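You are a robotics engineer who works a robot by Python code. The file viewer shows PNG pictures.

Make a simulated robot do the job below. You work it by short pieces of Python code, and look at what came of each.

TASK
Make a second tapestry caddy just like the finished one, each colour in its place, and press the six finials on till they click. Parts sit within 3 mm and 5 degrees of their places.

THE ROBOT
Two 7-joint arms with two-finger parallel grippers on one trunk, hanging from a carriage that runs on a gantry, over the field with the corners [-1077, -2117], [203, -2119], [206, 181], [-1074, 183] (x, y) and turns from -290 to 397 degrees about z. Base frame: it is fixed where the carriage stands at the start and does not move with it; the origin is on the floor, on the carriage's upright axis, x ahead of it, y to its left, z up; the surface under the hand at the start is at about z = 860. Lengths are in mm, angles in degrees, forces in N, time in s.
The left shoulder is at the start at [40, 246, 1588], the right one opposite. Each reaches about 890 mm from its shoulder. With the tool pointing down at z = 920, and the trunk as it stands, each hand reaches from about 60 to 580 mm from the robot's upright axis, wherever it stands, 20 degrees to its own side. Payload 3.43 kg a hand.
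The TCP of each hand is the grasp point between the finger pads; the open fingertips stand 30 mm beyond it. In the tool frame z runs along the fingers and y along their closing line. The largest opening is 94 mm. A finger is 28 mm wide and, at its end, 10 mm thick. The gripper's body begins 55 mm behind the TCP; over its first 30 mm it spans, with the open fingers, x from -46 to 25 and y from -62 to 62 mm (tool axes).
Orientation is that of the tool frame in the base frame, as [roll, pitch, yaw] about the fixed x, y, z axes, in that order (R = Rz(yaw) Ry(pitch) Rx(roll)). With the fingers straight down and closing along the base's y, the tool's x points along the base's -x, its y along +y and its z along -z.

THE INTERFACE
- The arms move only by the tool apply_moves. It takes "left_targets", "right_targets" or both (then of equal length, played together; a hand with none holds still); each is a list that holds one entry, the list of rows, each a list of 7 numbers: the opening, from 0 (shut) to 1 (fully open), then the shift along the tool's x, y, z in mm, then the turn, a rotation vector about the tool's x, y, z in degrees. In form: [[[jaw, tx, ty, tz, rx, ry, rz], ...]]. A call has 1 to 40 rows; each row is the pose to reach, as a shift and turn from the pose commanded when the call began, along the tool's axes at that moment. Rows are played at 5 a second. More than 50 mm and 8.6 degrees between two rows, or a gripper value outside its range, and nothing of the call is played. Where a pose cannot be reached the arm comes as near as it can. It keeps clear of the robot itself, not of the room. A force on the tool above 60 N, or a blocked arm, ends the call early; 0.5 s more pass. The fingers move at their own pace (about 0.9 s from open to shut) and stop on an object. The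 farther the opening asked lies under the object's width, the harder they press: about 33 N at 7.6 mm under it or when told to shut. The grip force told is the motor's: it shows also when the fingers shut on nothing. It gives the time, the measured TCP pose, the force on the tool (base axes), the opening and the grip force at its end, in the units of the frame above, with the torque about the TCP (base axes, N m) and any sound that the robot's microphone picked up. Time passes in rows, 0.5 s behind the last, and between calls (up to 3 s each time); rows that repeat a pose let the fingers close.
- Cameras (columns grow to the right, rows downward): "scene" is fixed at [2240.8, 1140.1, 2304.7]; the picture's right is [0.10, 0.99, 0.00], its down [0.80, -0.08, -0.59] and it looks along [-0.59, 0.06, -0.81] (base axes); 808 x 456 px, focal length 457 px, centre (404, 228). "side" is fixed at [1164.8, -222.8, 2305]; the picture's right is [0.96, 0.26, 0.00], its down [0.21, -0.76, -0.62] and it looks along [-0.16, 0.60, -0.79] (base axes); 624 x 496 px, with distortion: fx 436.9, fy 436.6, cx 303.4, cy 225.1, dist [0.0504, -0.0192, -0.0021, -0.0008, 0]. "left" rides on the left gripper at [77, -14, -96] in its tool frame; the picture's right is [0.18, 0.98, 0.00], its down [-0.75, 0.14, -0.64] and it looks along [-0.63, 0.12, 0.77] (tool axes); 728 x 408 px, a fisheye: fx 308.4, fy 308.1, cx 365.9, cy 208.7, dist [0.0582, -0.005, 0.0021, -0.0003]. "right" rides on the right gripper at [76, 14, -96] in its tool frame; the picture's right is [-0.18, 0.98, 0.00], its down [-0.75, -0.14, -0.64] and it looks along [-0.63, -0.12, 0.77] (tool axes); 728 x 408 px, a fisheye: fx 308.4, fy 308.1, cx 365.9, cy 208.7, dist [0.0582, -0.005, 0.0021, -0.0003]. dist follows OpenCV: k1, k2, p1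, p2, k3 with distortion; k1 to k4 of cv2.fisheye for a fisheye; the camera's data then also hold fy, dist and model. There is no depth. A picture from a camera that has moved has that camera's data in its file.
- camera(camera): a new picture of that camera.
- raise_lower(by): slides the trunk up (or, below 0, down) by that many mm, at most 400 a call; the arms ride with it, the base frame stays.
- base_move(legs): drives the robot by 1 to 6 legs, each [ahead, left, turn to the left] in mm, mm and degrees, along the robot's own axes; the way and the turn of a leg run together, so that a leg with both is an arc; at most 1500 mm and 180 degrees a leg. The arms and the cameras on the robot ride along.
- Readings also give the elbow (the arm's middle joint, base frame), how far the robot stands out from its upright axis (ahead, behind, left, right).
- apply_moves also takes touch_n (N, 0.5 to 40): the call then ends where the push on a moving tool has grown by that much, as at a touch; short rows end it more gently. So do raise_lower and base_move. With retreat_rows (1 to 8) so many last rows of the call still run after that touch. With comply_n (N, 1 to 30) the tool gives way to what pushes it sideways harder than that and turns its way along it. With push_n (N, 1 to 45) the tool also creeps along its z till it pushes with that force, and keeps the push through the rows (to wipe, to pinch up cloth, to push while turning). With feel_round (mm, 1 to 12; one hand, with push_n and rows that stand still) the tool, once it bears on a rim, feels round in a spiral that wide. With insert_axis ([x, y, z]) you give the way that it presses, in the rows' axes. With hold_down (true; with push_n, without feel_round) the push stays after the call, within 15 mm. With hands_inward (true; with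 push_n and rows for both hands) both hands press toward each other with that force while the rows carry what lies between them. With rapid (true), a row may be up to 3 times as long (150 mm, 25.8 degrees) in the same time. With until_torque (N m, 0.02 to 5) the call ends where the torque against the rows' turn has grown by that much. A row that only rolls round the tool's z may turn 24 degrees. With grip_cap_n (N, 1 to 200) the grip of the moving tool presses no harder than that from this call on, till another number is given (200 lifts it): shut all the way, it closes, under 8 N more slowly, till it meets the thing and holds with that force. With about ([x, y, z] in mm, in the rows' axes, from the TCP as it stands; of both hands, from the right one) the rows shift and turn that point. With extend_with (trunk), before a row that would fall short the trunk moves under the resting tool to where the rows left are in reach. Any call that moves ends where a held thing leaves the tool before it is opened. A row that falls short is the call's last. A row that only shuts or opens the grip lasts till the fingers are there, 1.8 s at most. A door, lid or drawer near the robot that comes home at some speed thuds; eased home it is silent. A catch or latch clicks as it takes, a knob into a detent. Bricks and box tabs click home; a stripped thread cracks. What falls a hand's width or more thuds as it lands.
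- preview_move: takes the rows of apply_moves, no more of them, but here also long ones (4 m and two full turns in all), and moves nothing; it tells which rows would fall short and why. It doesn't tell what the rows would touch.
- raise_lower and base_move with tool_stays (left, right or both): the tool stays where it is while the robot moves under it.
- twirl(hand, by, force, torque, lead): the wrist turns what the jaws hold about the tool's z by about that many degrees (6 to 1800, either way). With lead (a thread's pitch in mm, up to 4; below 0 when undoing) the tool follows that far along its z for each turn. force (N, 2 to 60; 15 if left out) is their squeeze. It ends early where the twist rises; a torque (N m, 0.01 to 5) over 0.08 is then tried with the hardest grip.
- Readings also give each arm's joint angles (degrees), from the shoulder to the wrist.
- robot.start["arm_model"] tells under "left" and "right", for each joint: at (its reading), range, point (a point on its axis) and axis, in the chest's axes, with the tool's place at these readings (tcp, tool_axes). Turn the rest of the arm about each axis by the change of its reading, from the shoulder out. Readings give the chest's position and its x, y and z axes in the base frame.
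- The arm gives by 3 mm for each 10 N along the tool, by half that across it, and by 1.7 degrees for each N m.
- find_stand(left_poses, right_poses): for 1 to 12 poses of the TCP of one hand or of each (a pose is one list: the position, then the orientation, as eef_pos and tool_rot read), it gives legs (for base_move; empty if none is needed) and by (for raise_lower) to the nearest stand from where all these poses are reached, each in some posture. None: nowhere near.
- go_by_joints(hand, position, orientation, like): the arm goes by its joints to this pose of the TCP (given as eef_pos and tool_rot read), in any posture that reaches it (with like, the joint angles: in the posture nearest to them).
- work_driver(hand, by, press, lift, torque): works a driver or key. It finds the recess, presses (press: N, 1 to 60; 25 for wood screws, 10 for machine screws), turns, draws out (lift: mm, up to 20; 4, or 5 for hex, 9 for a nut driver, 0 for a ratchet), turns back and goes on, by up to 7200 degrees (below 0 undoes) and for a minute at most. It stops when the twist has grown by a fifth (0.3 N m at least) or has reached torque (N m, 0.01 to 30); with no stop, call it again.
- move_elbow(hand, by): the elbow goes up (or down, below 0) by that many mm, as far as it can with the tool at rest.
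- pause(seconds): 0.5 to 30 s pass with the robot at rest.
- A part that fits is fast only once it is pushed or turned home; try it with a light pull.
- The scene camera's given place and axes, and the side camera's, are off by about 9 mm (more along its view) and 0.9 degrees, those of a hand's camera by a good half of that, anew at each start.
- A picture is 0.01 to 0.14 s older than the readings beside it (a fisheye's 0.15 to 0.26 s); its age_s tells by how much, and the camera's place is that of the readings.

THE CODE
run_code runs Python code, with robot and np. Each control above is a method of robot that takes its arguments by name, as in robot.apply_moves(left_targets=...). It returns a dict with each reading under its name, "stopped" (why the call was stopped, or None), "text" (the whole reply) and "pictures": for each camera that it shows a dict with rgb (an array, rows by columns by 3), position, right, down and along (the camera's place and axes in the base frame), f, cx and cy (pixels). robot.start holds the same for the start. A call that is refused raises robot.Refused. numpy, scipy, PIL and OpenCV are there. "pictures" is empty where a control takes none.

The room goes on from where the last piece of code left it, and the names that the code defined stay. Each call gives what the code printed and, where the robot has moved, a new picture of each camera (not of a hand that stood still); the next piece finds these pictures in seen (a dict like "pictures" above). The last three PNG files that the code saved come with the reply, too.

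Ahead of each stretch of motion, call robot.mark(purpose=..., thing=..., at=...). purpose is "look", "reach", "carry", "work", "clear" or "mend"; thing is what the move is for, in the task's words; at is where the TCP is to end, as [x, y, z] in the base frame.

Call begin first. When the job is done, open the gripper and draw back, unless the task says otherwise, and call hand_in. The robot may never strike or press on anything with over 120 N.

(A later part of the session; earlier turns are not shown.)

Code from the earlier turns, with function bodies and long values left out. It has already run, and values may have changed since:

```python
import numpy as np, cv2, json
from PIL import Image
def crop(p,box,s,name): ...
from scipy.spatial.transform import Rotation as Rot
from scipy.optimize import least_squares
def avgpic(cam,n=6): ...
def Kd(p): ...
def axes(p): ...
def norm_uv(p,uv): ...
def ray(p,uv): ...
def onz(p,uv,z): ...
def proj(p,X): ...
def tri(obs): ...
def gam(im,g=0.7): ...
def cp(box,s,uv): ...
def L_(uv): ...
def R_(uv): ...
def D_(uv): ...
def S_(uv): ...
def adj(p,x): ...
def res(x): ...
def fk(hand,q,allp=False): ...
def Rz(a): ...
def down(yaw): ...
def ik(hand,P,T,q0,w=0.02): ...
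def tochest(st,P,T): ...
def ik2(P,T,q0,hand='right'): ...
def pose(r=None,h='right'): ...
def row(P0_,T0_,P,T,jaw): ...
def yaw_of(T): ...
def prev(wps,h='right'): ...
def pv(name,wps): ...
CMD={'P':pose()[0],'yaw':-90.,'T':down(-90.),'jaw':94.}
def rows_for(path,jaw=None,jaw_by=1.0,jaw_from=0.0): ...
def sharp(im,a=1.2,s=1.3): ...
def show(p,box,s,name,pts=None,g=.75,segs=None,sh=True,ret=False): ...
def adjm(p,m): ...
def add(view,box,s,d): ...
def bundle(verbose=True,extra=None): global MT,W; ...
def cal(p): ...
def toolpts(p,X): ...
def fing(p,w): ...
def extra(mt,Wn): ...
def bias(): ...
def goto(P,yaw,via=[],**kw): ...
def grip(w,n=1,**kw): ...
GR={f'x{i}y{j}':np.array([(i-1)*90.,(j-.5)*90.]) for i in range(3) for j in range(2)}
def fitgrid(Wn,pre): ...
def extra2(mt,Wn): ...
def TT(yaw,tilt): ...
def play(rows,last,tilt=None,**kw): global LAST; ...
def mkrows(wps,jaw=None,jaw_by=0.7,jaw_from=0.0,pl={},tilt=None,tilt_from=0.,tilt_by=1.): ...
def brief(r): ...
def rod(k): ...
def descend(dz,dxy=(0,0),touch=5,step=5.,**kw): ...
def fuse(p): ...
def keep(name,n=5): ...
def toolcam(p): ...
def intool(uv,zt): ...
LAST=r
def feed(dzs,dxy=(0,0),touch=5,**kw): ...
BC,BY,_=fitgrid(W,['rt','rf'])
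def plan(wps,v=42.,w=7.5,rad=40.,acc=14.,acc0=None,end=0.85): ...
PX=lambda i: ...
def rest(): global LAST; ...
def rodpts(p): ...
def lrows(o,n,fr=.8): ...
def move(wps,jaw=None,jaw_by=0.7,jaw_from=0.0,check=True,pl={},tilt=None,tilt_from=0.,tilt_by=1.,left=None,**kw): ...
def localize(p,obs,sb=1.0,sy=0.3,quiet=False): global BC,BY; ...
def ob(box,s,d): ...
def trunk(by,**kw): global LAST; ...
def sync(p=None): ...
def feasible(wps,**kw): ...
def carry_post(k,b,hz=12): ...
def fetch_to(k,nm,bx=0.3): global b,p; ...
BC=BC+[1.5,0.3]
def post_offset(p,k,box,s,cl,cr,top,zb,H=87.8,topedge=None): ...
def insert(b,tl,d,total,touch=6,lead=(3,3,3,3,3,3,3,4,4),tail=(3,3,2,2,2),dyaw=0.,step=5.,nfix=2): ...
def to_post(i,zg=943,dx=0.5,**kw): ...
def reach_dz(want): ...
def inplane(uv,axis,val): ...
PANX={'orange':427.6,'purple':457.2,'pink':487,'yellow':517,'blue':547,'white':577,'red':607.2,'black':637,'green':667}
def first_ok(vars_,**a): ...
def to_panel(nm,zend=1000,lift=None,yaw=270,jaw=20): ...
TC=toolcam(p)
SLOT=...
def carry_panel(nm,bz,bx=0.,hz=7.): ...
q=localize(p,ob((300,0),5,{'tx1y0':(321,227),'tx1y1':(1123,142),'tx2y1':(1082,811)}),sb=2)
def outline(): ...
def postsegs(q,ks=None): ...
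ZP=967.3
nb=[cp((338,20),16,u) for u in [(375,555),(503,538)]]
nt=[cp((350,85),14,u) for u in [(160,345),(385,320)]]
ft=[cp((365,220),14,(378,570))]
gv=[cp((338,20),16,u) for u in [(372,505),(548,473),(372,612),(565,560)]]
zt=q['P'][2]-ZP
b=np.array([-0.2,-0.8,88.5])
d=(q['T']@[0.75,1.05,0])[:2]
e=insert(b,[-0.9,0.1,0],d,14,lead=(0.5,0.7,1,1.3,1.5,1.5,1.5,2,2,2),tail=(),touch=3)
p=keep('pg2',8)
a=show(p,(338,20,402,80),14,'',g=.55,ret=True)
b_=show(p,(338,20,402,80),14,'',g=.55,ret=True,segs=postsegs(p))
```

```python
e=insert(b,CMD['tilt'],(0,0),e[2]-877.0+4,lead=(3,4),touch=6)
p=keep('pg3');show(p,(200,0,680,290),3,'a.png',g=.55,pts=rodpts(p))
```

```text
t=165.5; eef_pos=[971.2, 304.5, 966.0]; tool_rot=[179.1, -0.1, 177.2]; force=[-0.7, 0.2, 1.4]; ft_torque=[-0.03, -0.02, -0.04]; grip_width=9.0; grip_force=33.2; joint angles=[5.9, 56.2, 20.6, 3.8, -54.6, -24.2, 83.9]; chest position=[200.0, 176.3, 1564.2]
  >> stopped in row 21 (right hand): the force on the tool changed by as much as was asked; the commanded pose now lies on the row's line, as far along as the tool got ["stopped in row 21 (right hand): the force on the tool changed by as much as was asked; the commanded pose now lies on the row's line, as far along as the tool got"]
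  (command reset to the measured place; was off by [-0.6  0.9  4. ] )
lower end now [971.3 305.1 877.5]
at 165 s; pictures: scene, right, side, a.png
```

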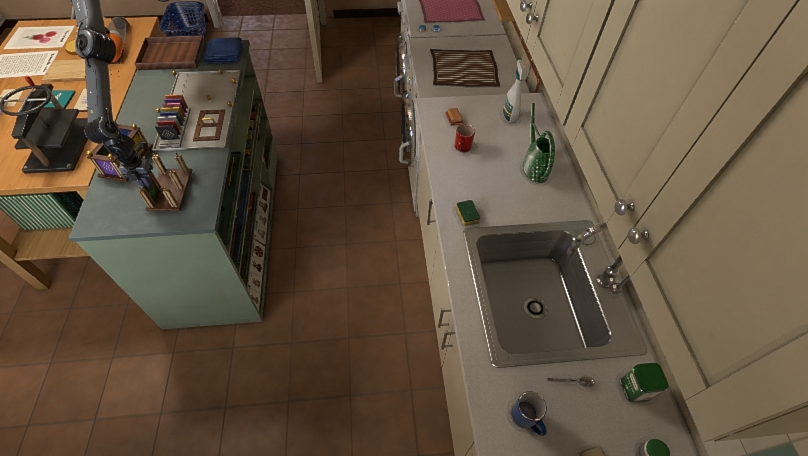

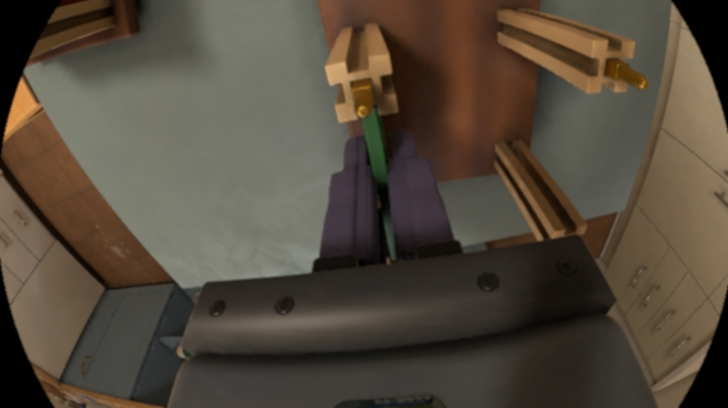

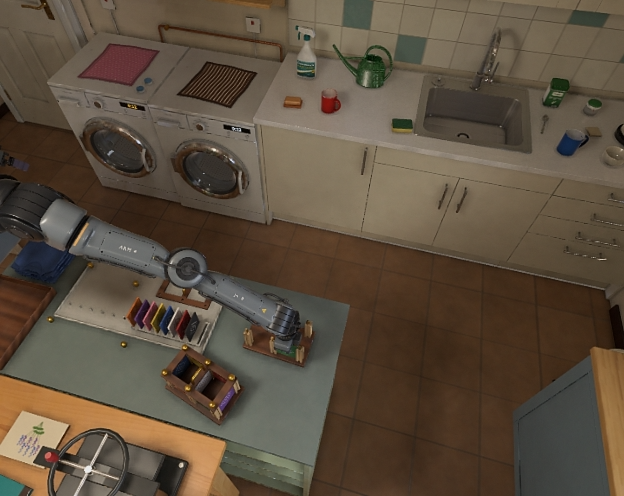

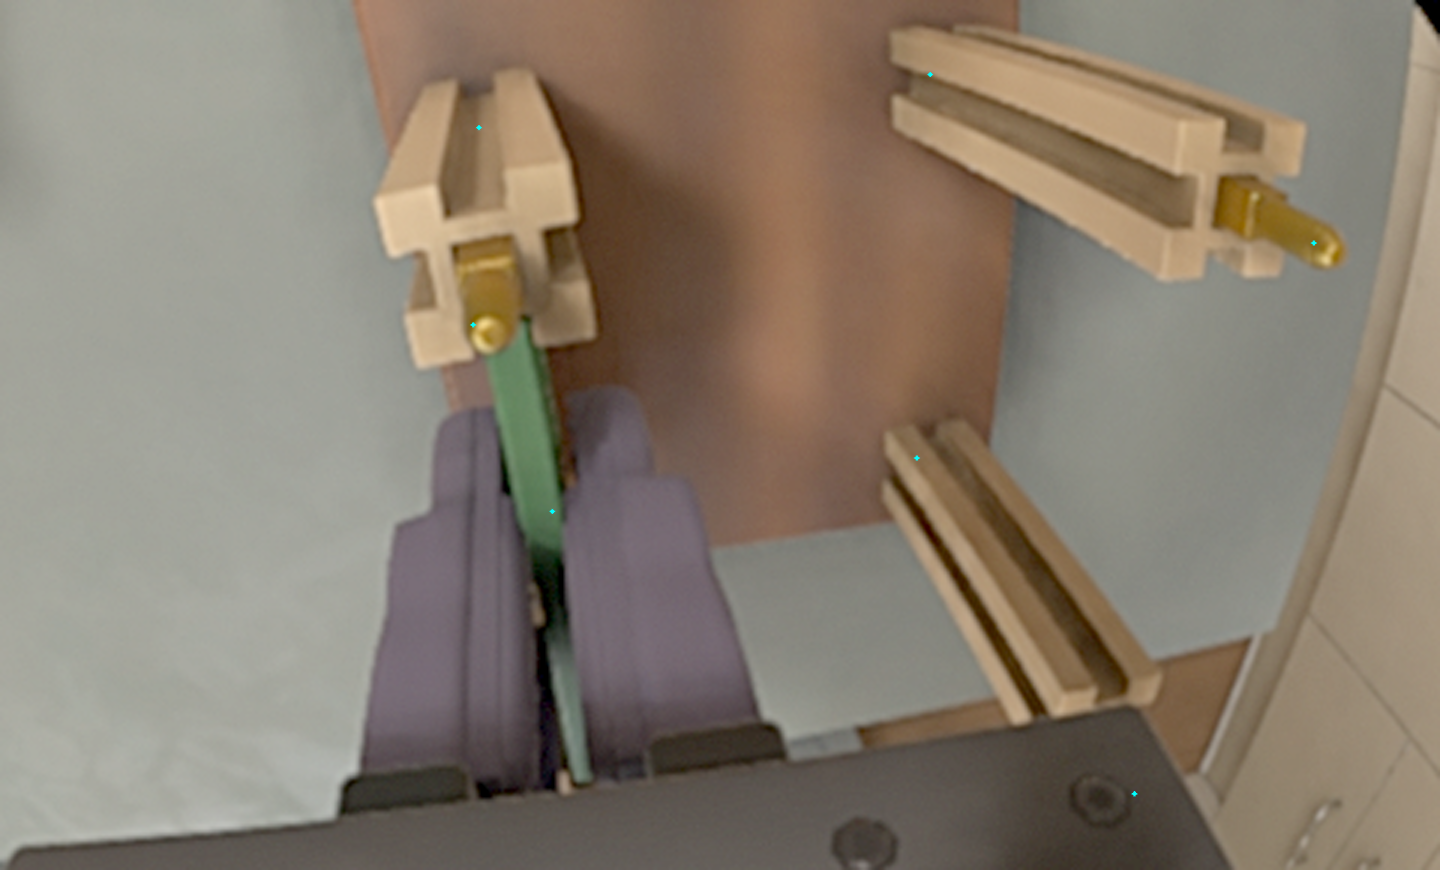

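```python
BC=BC+[0.3,1.3]
robot.mark(purpose="clear",thing="green panel in its grooves",at=[971,304,1040])
grip(20)
p=keep('rg');print(np.degrees(Rot.from_matrix(CMD['T'].T@p['T']).as_rotvec()).round(2))
def pick_view(nm):
    g0=keep('o'+nm,6)
    show(g0,(330,30,450,275),4,'c.png',g=.6,pts=proj(TC,[(38.3,0,0),(-38.3,0,0)]));return g0
to_panel('white',zend=952,lift=1042)
g0=pick_view('white')
```

```text
t=166.2; eef_pos=[970.2, 303.5, 964.4]; tool_rot=[179.1, -0.1, 177.2]; force=[0.1, -0.7, 0.8]; ft_torque=[-0.01, -0.02, -0.03]; grip_width=19.7; grip_force=0.0; joint angles=[4.7, 56.0, 19.3, 5.5, -55.5, -22.9, 86.3]; chest position=[200.0, 176.4, 1564.4]
  meas-cmd [-1.6 -0.1 -1.6]
[ 0.07 -0.01  0.  ]
variant 0 [[972.0, 304.0, 1042.0, -183.0], [794.0, 314.0, 1040.0, -136.0], [626.0, 325.0, 1015.0, -95.0], [576.0, 301.0, 1000.0, -90.0], [576.0, 301.0, 952.0, -90.0]]
t=170.5; eef_pos=[574.3, 301.7, 951.5]; tool_rot=[179.6, -0.1, -90.2]; force=[-0.4, 0.3, 0.0]; ft_torque=[-0.01, -0.05, -0.02]; grip_width=19.7; grip_force=0.2; joint angles=[-46.2, 42.4, -1.2, 108.9, -41.1, -45.9, 66.4]; chest position=[200.6, 176.8, 1562.4]
  meas-cmd [-1.3  0.4 -0.5]
at 171 s; pictures: scene, right, side, c.png
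```

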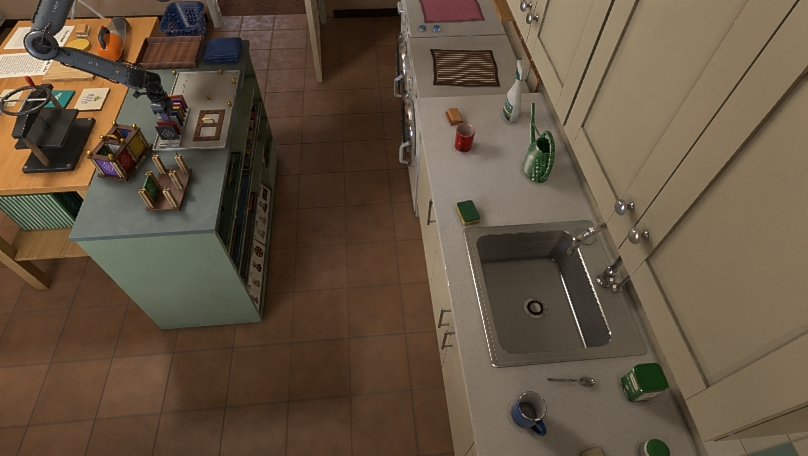

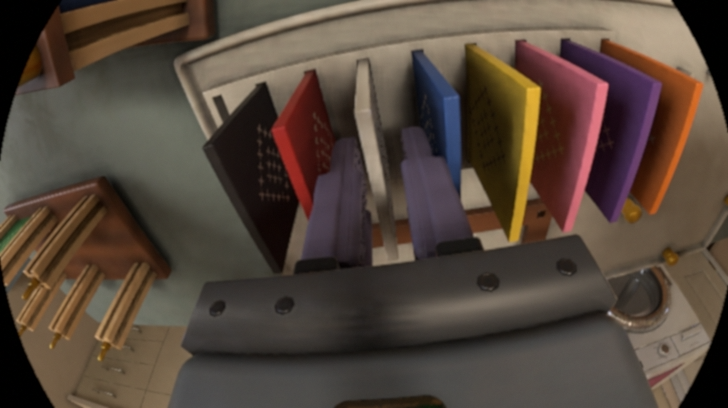

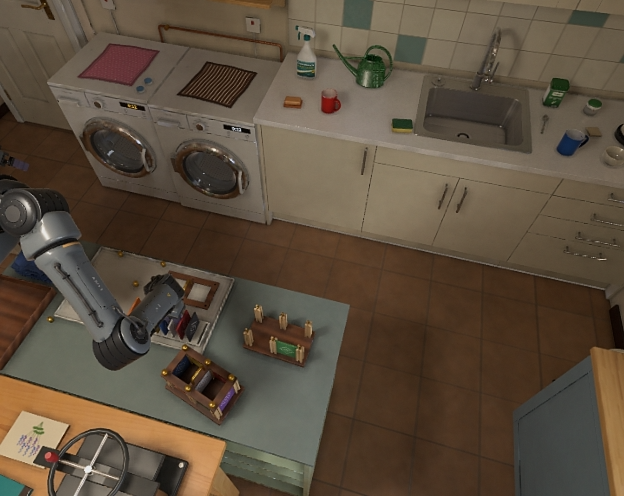

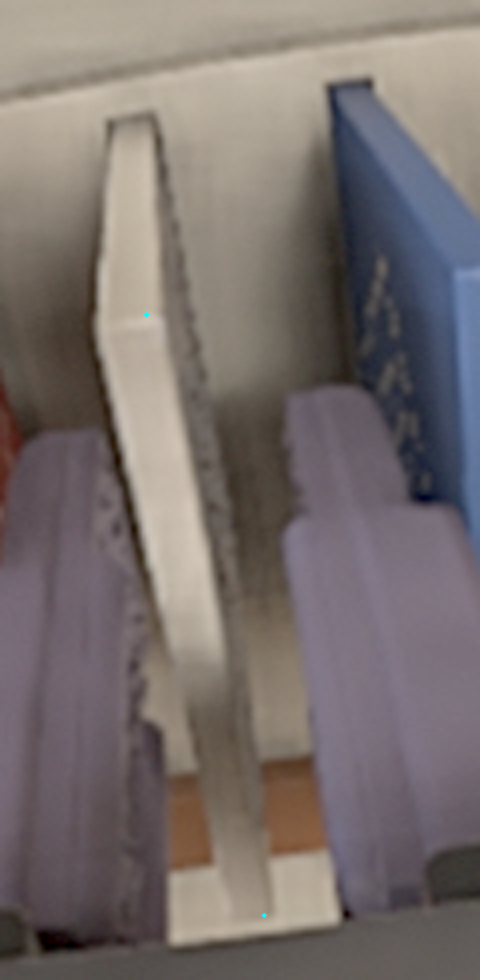

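```python
def close_at(dy,dx=0):
    Pn=CMD['P']+CMD['T']@[dx,dy,0];j=CMD['jaw']
    return play([row(CMD['P'],CMD['T'],Pn,CMD['T'],w) for w in (j-4,0,0)],np.r_[Pn,CMD['yaw']])
t_=intool([cp((330,30),4,(131,323))],0)[0];s_=intool([cp((330,30),4,(132,120))],75)[0];print(t_.round(1),s_.round(1))
close_at(0.6*(t_[1]+s_[1])/2)
def panel_views(p):
    a=show(p,(338,20,398,75),14,'',g=.55,ret=True,segs=None);b_=show(p,(345,85,405,140),14,'',g=.5,ret=True)
    c_=show(p,(360,215,420,270),14,'',g=.5,ret=True);d_=show(p,(338,20,398,75),14,'',g=.55,ret=True,segs=postsegs(p))
    Image.fromarray(np.vstack([np.hstack([a,d_]),np.hstack([b_,c_])])).save('a.png')
    show(p,(170,0,570,230),4,'b.png',g=.6,pts=rodpts(p))
carry_panel('white',89.,hz=6);rest()
p=keep('pw',8);panel_views(p)
```

```text
[37.8 -1.4  0. ] [37.9 -2.  75. ]
t=172.2; eef_pos=[576.5, 301.5, 951.5]; tool_rot=[179.6, -0.1, -90.2]; force=[0.2, -0.3, -0.4]; ft_torque=[0.0, 0.0, -0.03]; grip_width=9.1; grip_force=33.1; joint angles=[-46.2, 42.5, -1.1, 108.8, -41.1, -45.7, 66.4]; chest position=[200.6, 176.8, 1562.4]
  meas-cmd [-0.1  0.2 -0.5]
variant 0 [[577.0, 301.0, 1062.0, -90.0], [735.0, 330.0, 1080.0, -91.0], [893.0, 348.0, 1090.0, -93.0], [928.0, 352.0, 1090.0, -93.0], [928.0, 352.0, 1062.0, -93.0]]
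t=176.4; eef_pos=[929.1, 351.8, 1062.0]; tool_rot=[-180.0, -0.1, -92.8]; force=[0.0, 0.4, -0.4]; ft_torque=[0.0, 0.01, -0.01]; grip_width=9.1; grip_force=32.6; joint angles=[-40.4, 66.3, 23.8, 64.7, -65.4, -8.3, 52.8]; chest position=[200.5, 176.7, 1563.6]
  meas-cmd [ 0.7  0.3 -0.3]
at 177 s; pictures: scene, right, side, a.png, b.png
```

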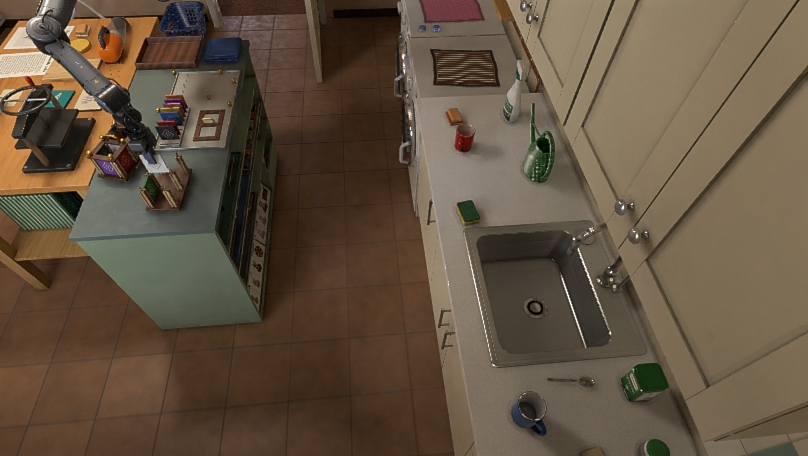

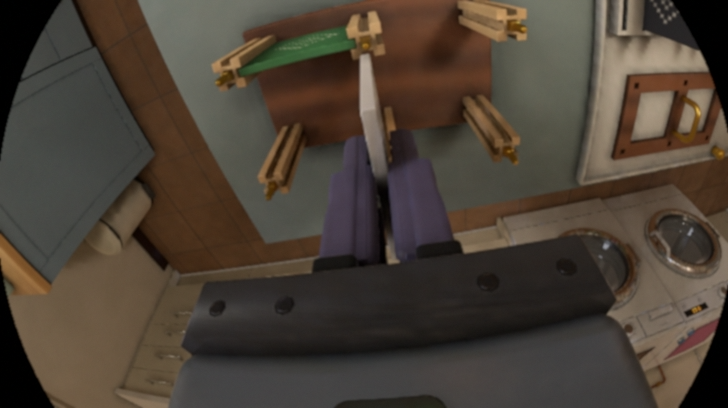

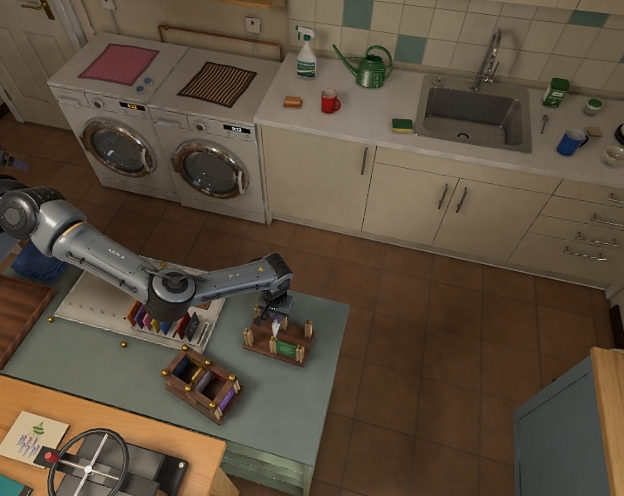

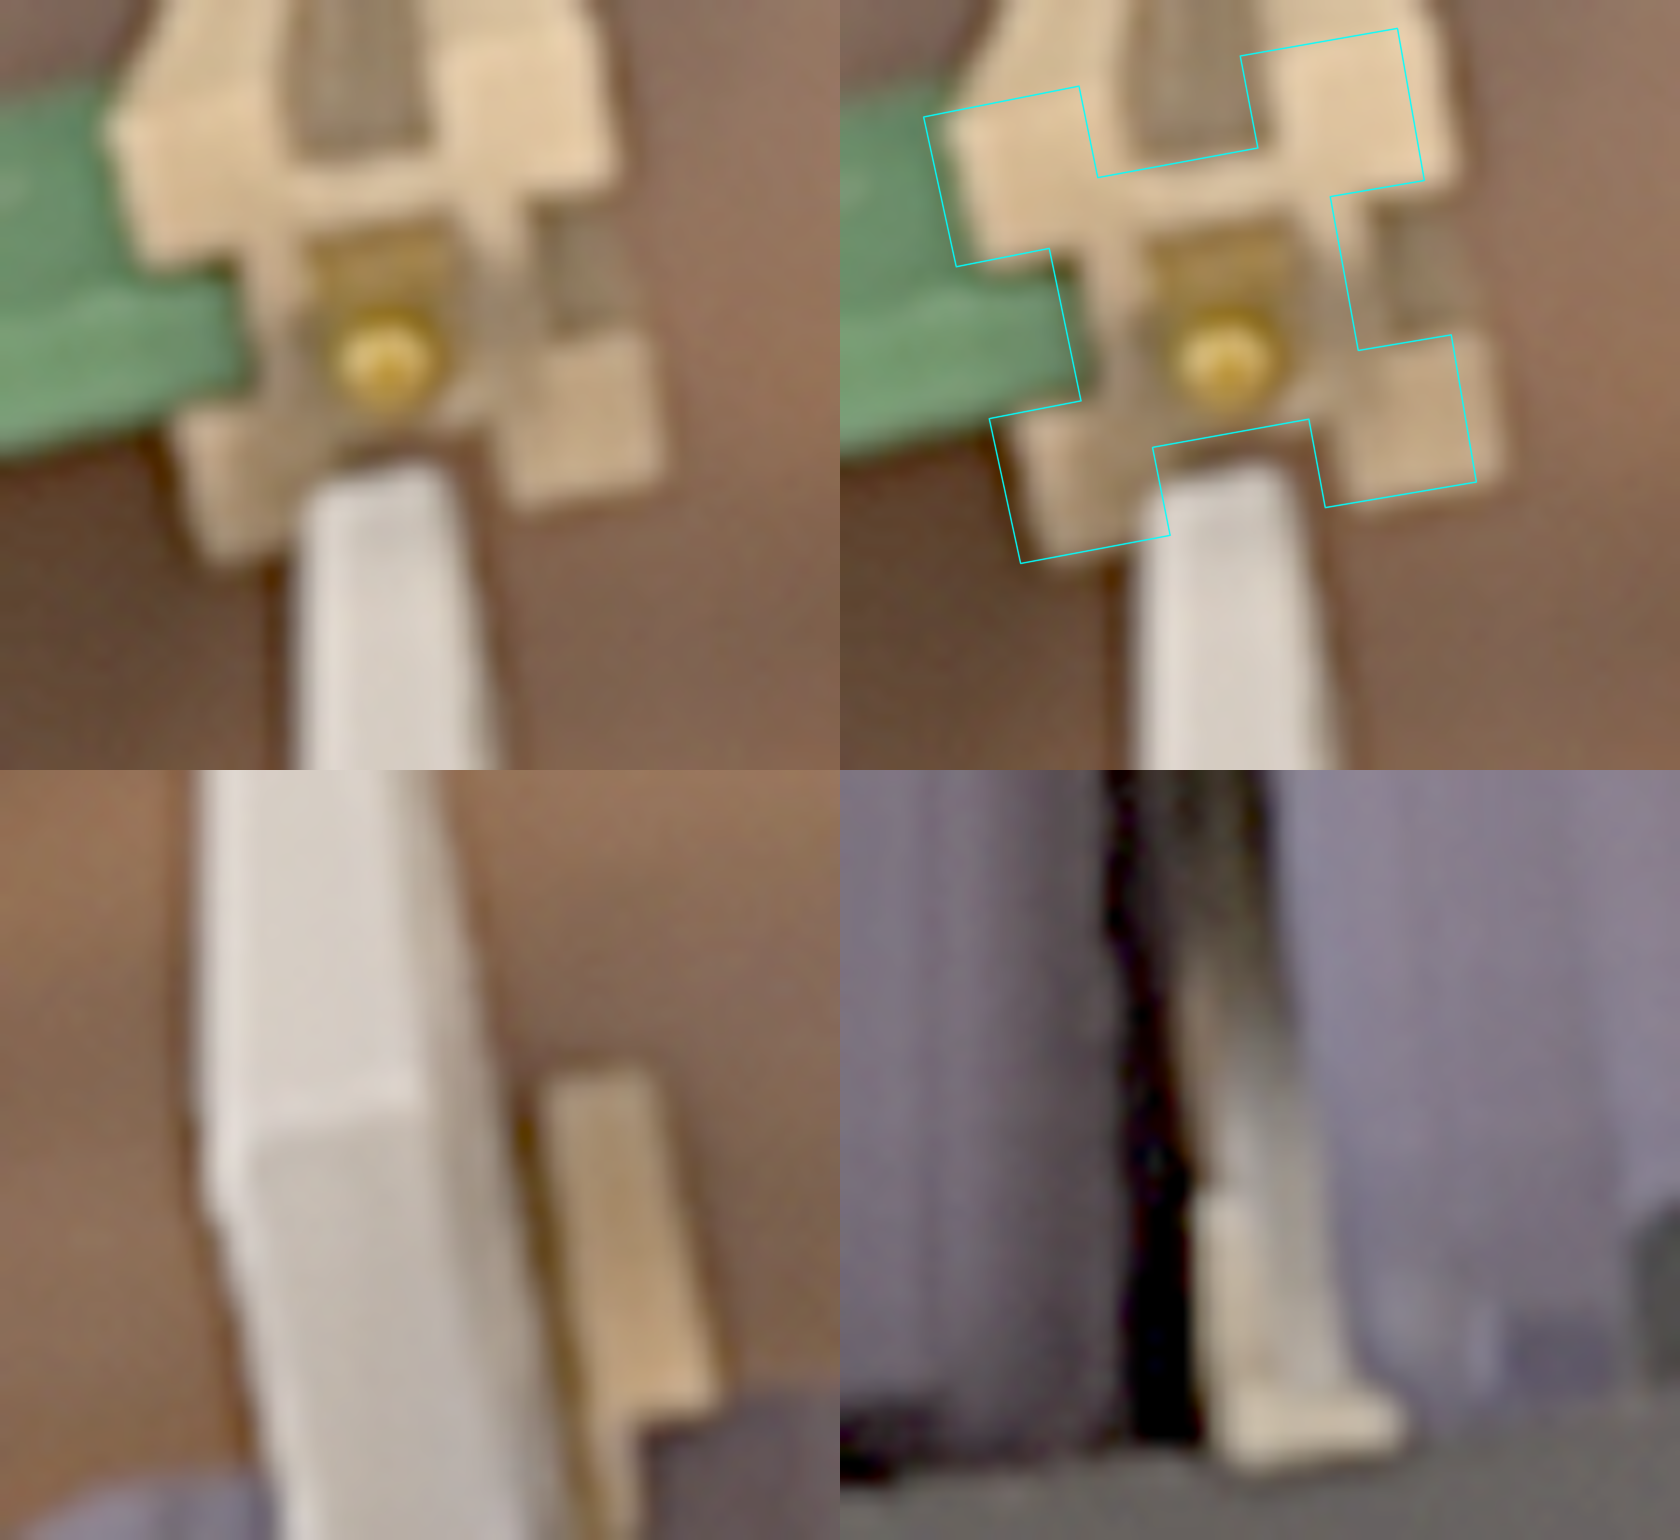

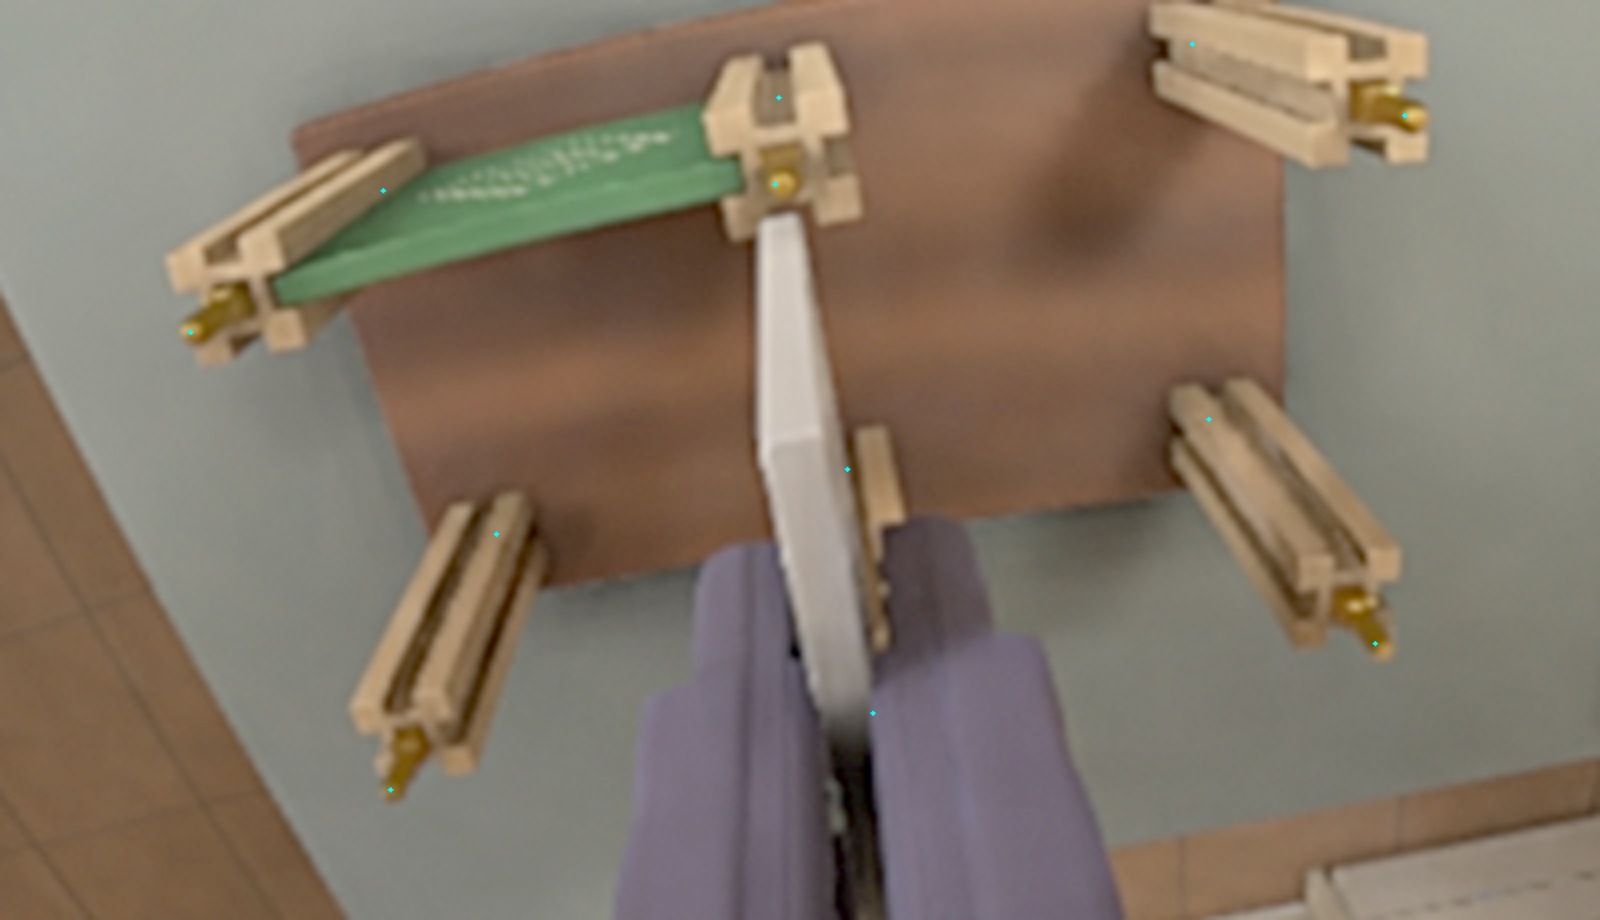

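```python
def panel_offset(q,nm,nb,nt,ft,gv=None,Wd=76.6,H=89.3):
    nb=[cp((338,20),14,u) for u in nb];nt=[cp((345,85),14,(u[0],u[1]-770)) for u in nt];ft=[cp((360,215),14,(ft[0]-840,ft[1]-770))]
    def f(x):
        Rm=Rot.from_rotvec(np.radians(x[3:6])).as_matrix();h=x[6]/2
        X=np.array([(Wd/2,-h,H),(Wd/2,h,H),(Wd/2,-h,0),(Wd/2,h,0),(-Wd/2,-h,0)])@Rm.T+x[:3]
        return np.r_[((proj(TC,X)-np.array(nb+nt+ft))/np.array([.3,.3,.5,.5,.6])[:,None]).ravel(),(x[2]+0.5)/1.0,x[4]/1.,(x[6]-5)/.3]
    s=least_squares(f,[0,0,0,0,0,0,5.]);x=s.x;Rm=Rot.from_rotvec(np.radians(x[3:6])).as_matrix()
    b=Rm@[0,0,H]+x[:3];bn=Rm@[Wd/2,0,H]+x[:3];bf=Rm@[-Wd/2,0,H]+x[:3]
    gs=sorted([q['T'].T@(np.r_[rod(k),ZP]-q['P']) for k in SLOT[nm]],key=lambda v:-v[0])
    gn=gs[0]-[6,0,0];gf=gs[1]+[6,0,0]
    print('in hand',x.round(2),'res',np.abs(s.fun).max().round(1),'\n panel near',bn.round(2),'far',bf.round(2),'\n groove near',gn.round(2),'far',gf.round(2))
    if gv:
        g=intool([cp((338,20),14,u) for u in gv],gn[2]).mean(0);print(' groove near, seen',g.round(2));gn=(gn+2*g)/3
    dt=(gn+gf)/2-b;dt[2]=0
    dyaw=-np.degrees(((gn[1]-bn[1])-(gf[1]-bf[1]))/Wd)
    a=Rm@[0,0,1];tl=np.degrees([a[1],-a[0],0])
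    print(' shift in tool',dt.round(2),'turn',round(dyaw,2),'tilt',tl.round(2),'gap',round(gn[2]-b[2],1))
    return b,tl,(q['T']@dt)[:2],dyaw,(q['P']+q['T']@b)[2]
q=localize(p,ob((170,0),4,{'tx1y0':(782,184),'tx0y0':(1412,117),'tx2y0':(194,329),'tx2y1':(393,789),'tx0y1':(1381,647)}),sb=2)
b,tl,d,dyaw,zb=panel_offset(q,'white',[(310,487),(443,462)],[(203,1150),(428,1103)],(1278,1392),gv=[(330,450),(487,420)])
```

```text
pose fix [ 0.01 -0.   -0.18 -0.01 -0.01  0.01] base shift [-0.86  0.1  -0.16] -> [927.6 351.6] -3.13 resid px [ 0.1 -0.1 -0.   0.1  0.2  0.1 -0.   0.  -0.4 -0.4]
in hand [-0.65  0.26  0.19  0.73  0.36 -0.13  5.42] res 1.4 
 panel near [38.21 -0.96 89.24] far [-38.39  -0.78  89.72] 
 groove near [38.78  0.78 94.33] far [-39.22   0.23  94.18]
 groove near, seen [38.63  0.49 94.33]
 shift in tool [-0.18  1.28  0.  ] turn -0.4 tilt [-0.73 -0.36  0.  ] gap 4.9
at 177 s; pictures: none, as the robot has not moved
```

```python
LEAD=(0.5,0.8,1.2,1.4,1.5,1.5,1.5,2,2,3,4)
e=insert(b,np.r_[tl[:2]*.8,0],d,zb-877+4,lead=LEAD,touch=4.5,dyaw=dyaw*.7)
p=keep('pw2');show(p,(130,0,680,290),3,'a.png',g=.55,pts=rodpts(p))
```

```text
t=183.6; eef_pos=[928.3, 351.8, 967.0]; tool_rot=[179.5, 0.3, -93.4]; force=[1.3, -0.3, 0.3]; ft_torque=[0.0, 0.0, -0.01]; grip_width=9.1; grip_force=32.5; joint angles=[-12.4, 59.3, -1.4, 41.0, -57.8, -8.1, 38.7]; chest position=[200.5, 176.7, 1563.5]
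  >> stopped in row 30 (right hand): the force on the tool changed by as much as was asked; the commanded pose now lies on the row's line, as far along as the tool got ["stopped in row 30 (right hand): the force on the tool changed by as much as was asked; the commanded pose now lies on the row's line, as far along as the tool got"]
  (command reset to the measured place; was off by [0.2 0.5 3.8] )
lower end now [928.4 352.4 877.5]
at 184 s; pictures: scene, right, side, a.png
```

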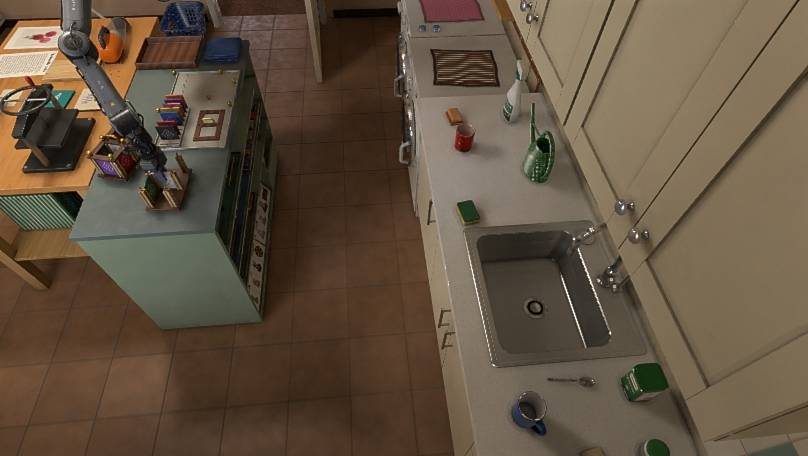

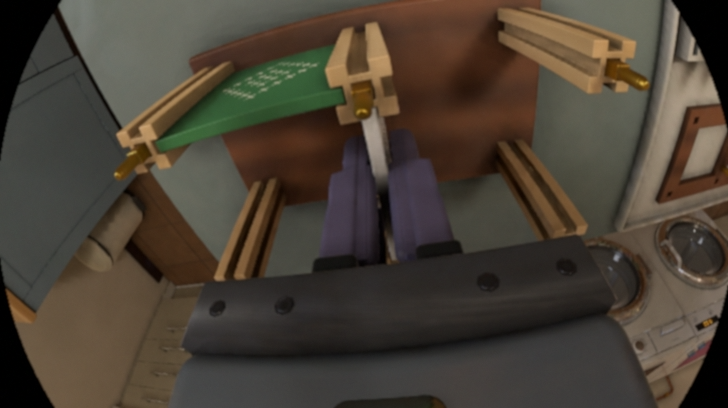

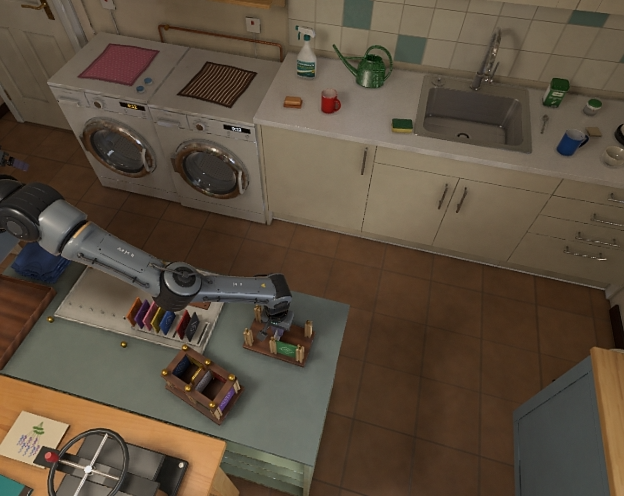

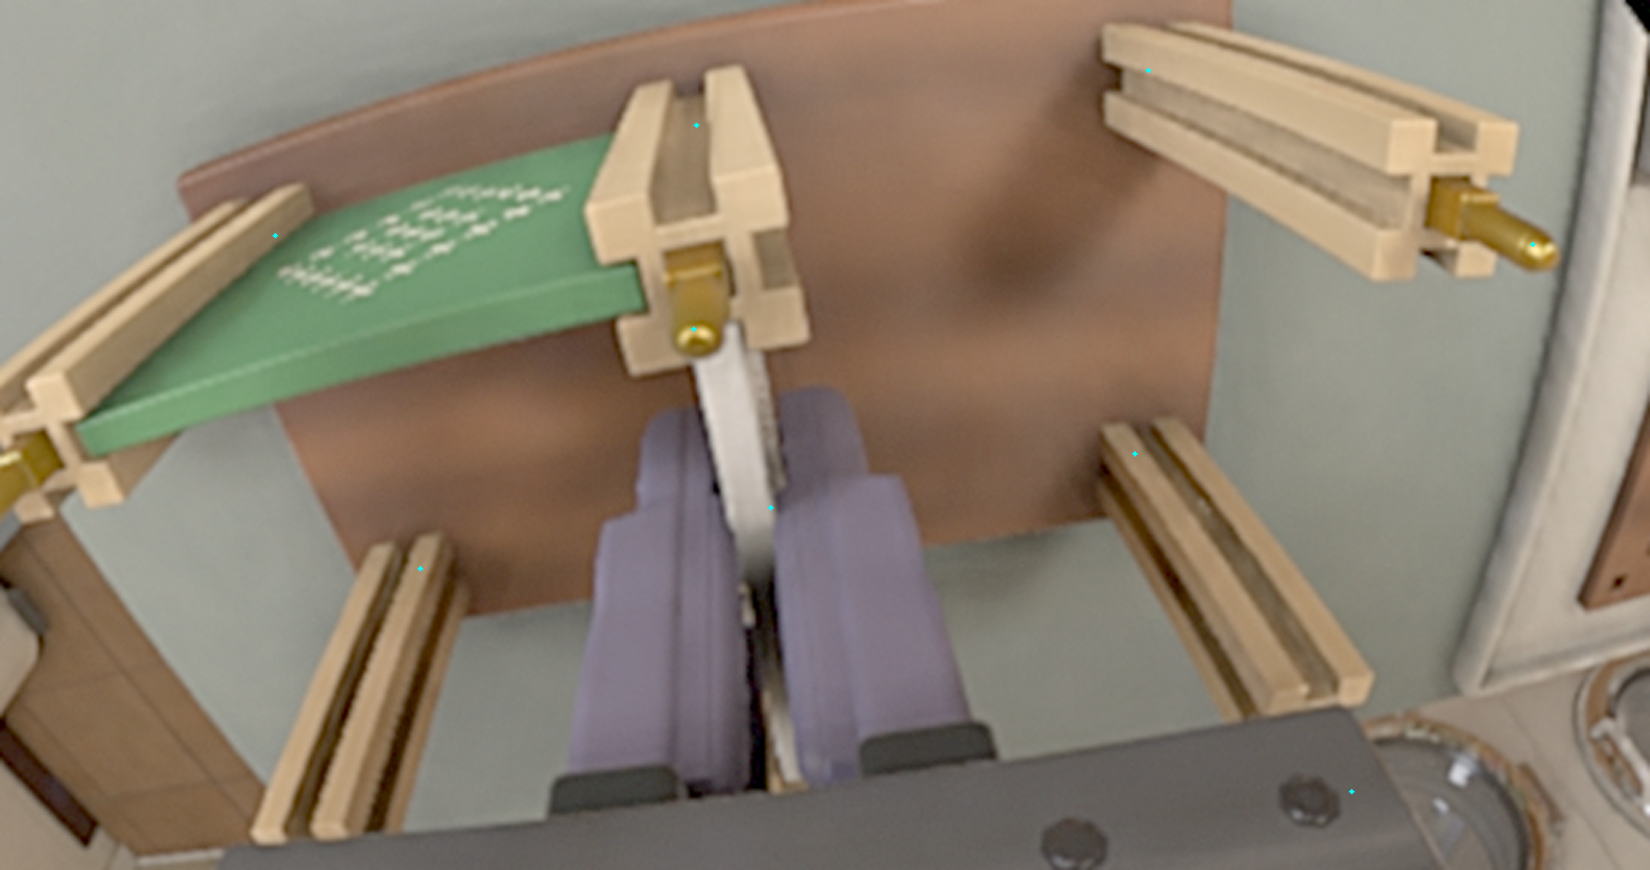

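```python
robot.mark(purpose="clear",thing="white panel in its grooves",at=[928,352,1040])
grip(20)
PANX['blue']=546.4
to_panel('blue',zend=952,lift=1042)
g0=pick_view('blue')
```

```text
t=184.6; eef_pos=[927.8, 349.5, 965.4]; tool_rot=[179.5, 0.3, -93.4]; force=[0.1, -0.5, 0.3]; ft_torque=[0.02, 0.01, 0.01]; grip_width=20.1; grip_force=0.1; joint angles=[-12.7, 59.3, -1.2, 41.2, -57.7, -8.0, 38.8]; chest position=[200.5, 176.7, 1563.6]
  meas-cmd [-0.3 -1.8 -1.6]
variant 0 [[928.0, 351.0, 1042.0, -93.0], [756.0, 338.0, 1040.0, -92.0], [596.0, 325.0, 1015.0, -90.0], [546.0, 301.0, 1000.0, -90.0], [546.0, 301.0, 952.0, -90.0]]
t=188.1; eef_pos=[546.3, 301.0, 950.8]; tool_rot=[179.8, -0.2, -90.2]; force=[-0.1, 0.7, 0.3]; ft_torque=[-0.02, 0.01, -0.03]; grip_width=20.1; grip_force=0.1; joint angles=[-45.4, 38.2, -2.6, 110.4, -39.7, -50.4, 63.8]; chest position=[200.4, 176.8, 1563.6]
  meas-cmd [-0.1 -0.3 -1.2]
at 188 s; pictures: scene, right, side, c.png
```

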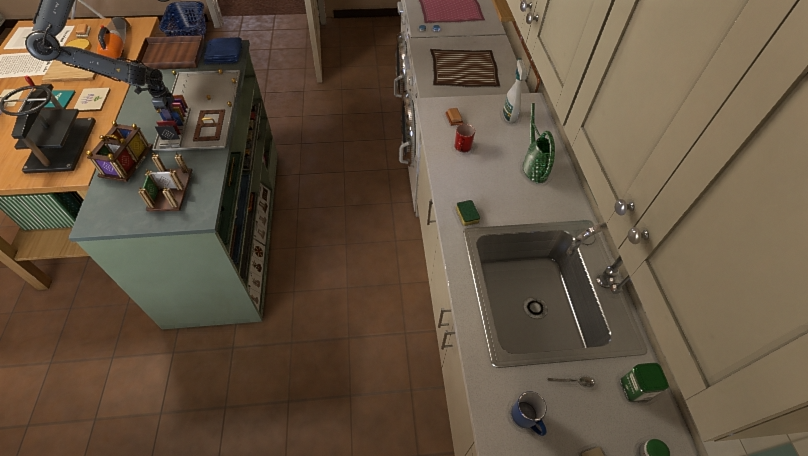

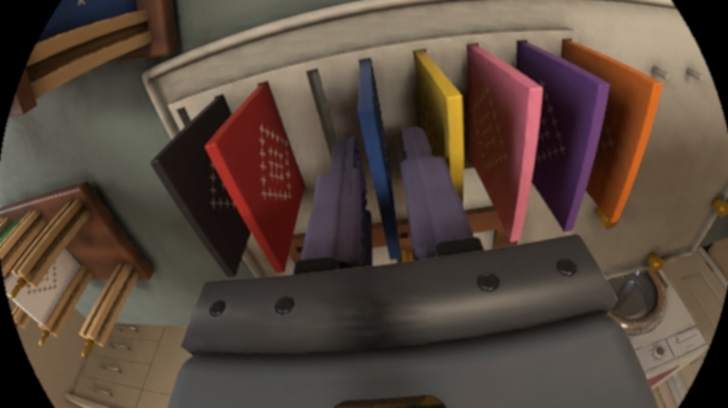

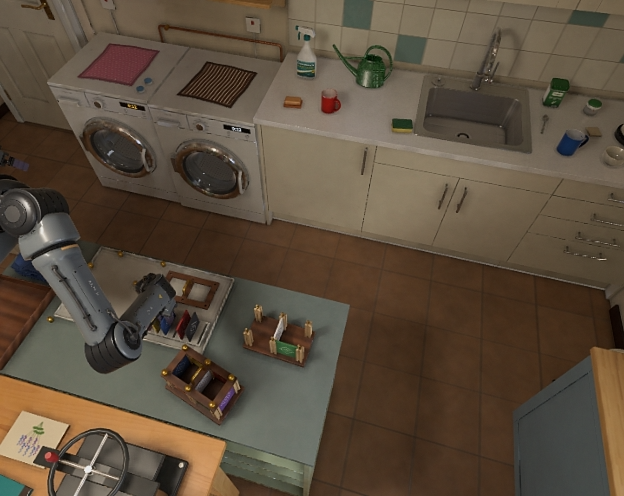

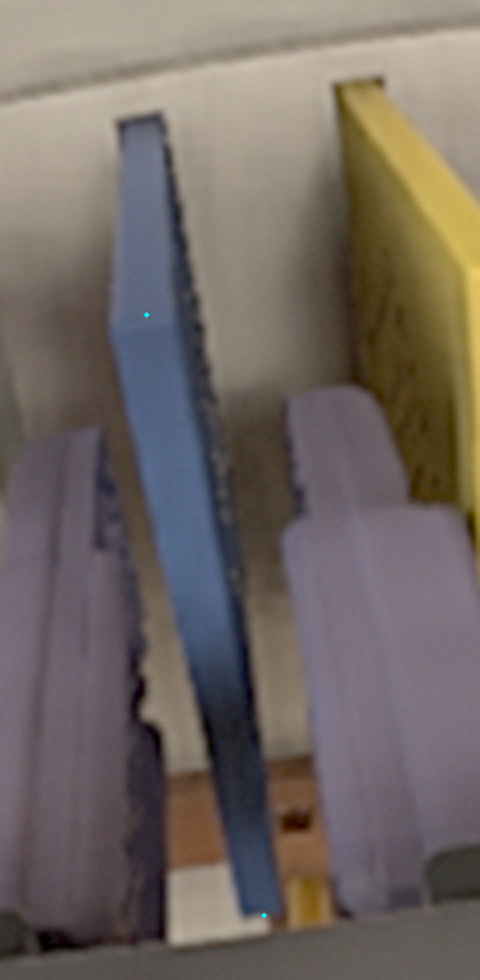

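```python
grip(0,2)
carry_panel('blue',89.,bx=-0.4,hz=6);rest()
p=keep('pb',8);panel_views(p)
```

```text
t=189.1; eef_pos=[546.2, 301.0, 950.8]; tool_rot=[179.6, -0.3, -90.1]; force=[0.0, 0.2, -0.6]; ft_torque=[-0.01, -0.01, 0.01]; grip_width=8.7; grip_force=32.8; joint angles=[-45.4, 38.2, -2.6, 110.5, -39.7, -50.4, 63.8]; chest position=[200.4, 176.7, 1563.6]
  meas-cmd [-0.2 -0.3 -1.2]
variant 0 [[546.0, 301.0, 1062.0, -90.0], [616.0, 326.0, 1064.0, -90.0], [677.0, 330.0, 1080.0, -92.0], [803.0, 352.0, 1090.0, -93.0], [838.0, 356.0, 1090.0, -93.0], [838.0, 356.0, 1062.0, -93.0]]
t=192.9; eef_pos=[837.5, 357.1, 1060.4]; tool_rot=[-179.8, -0.2, -92.9]; force=[-0.3, 0.7, -0.5]; ft_torque=[0.0, 0.02, 0.03]; grip_width=8.7; grip_force=33.0; joint angles=[-48.9, 58.7, 31.7, 87.2, -67.6, -19.2, 65.6]; chest position=[200.3, 175.7, 1564.0]
  meas-cmd [-0.2  1.  -1.9]
at 193 s; pictures: scene, right, side, a.png, b.png
```

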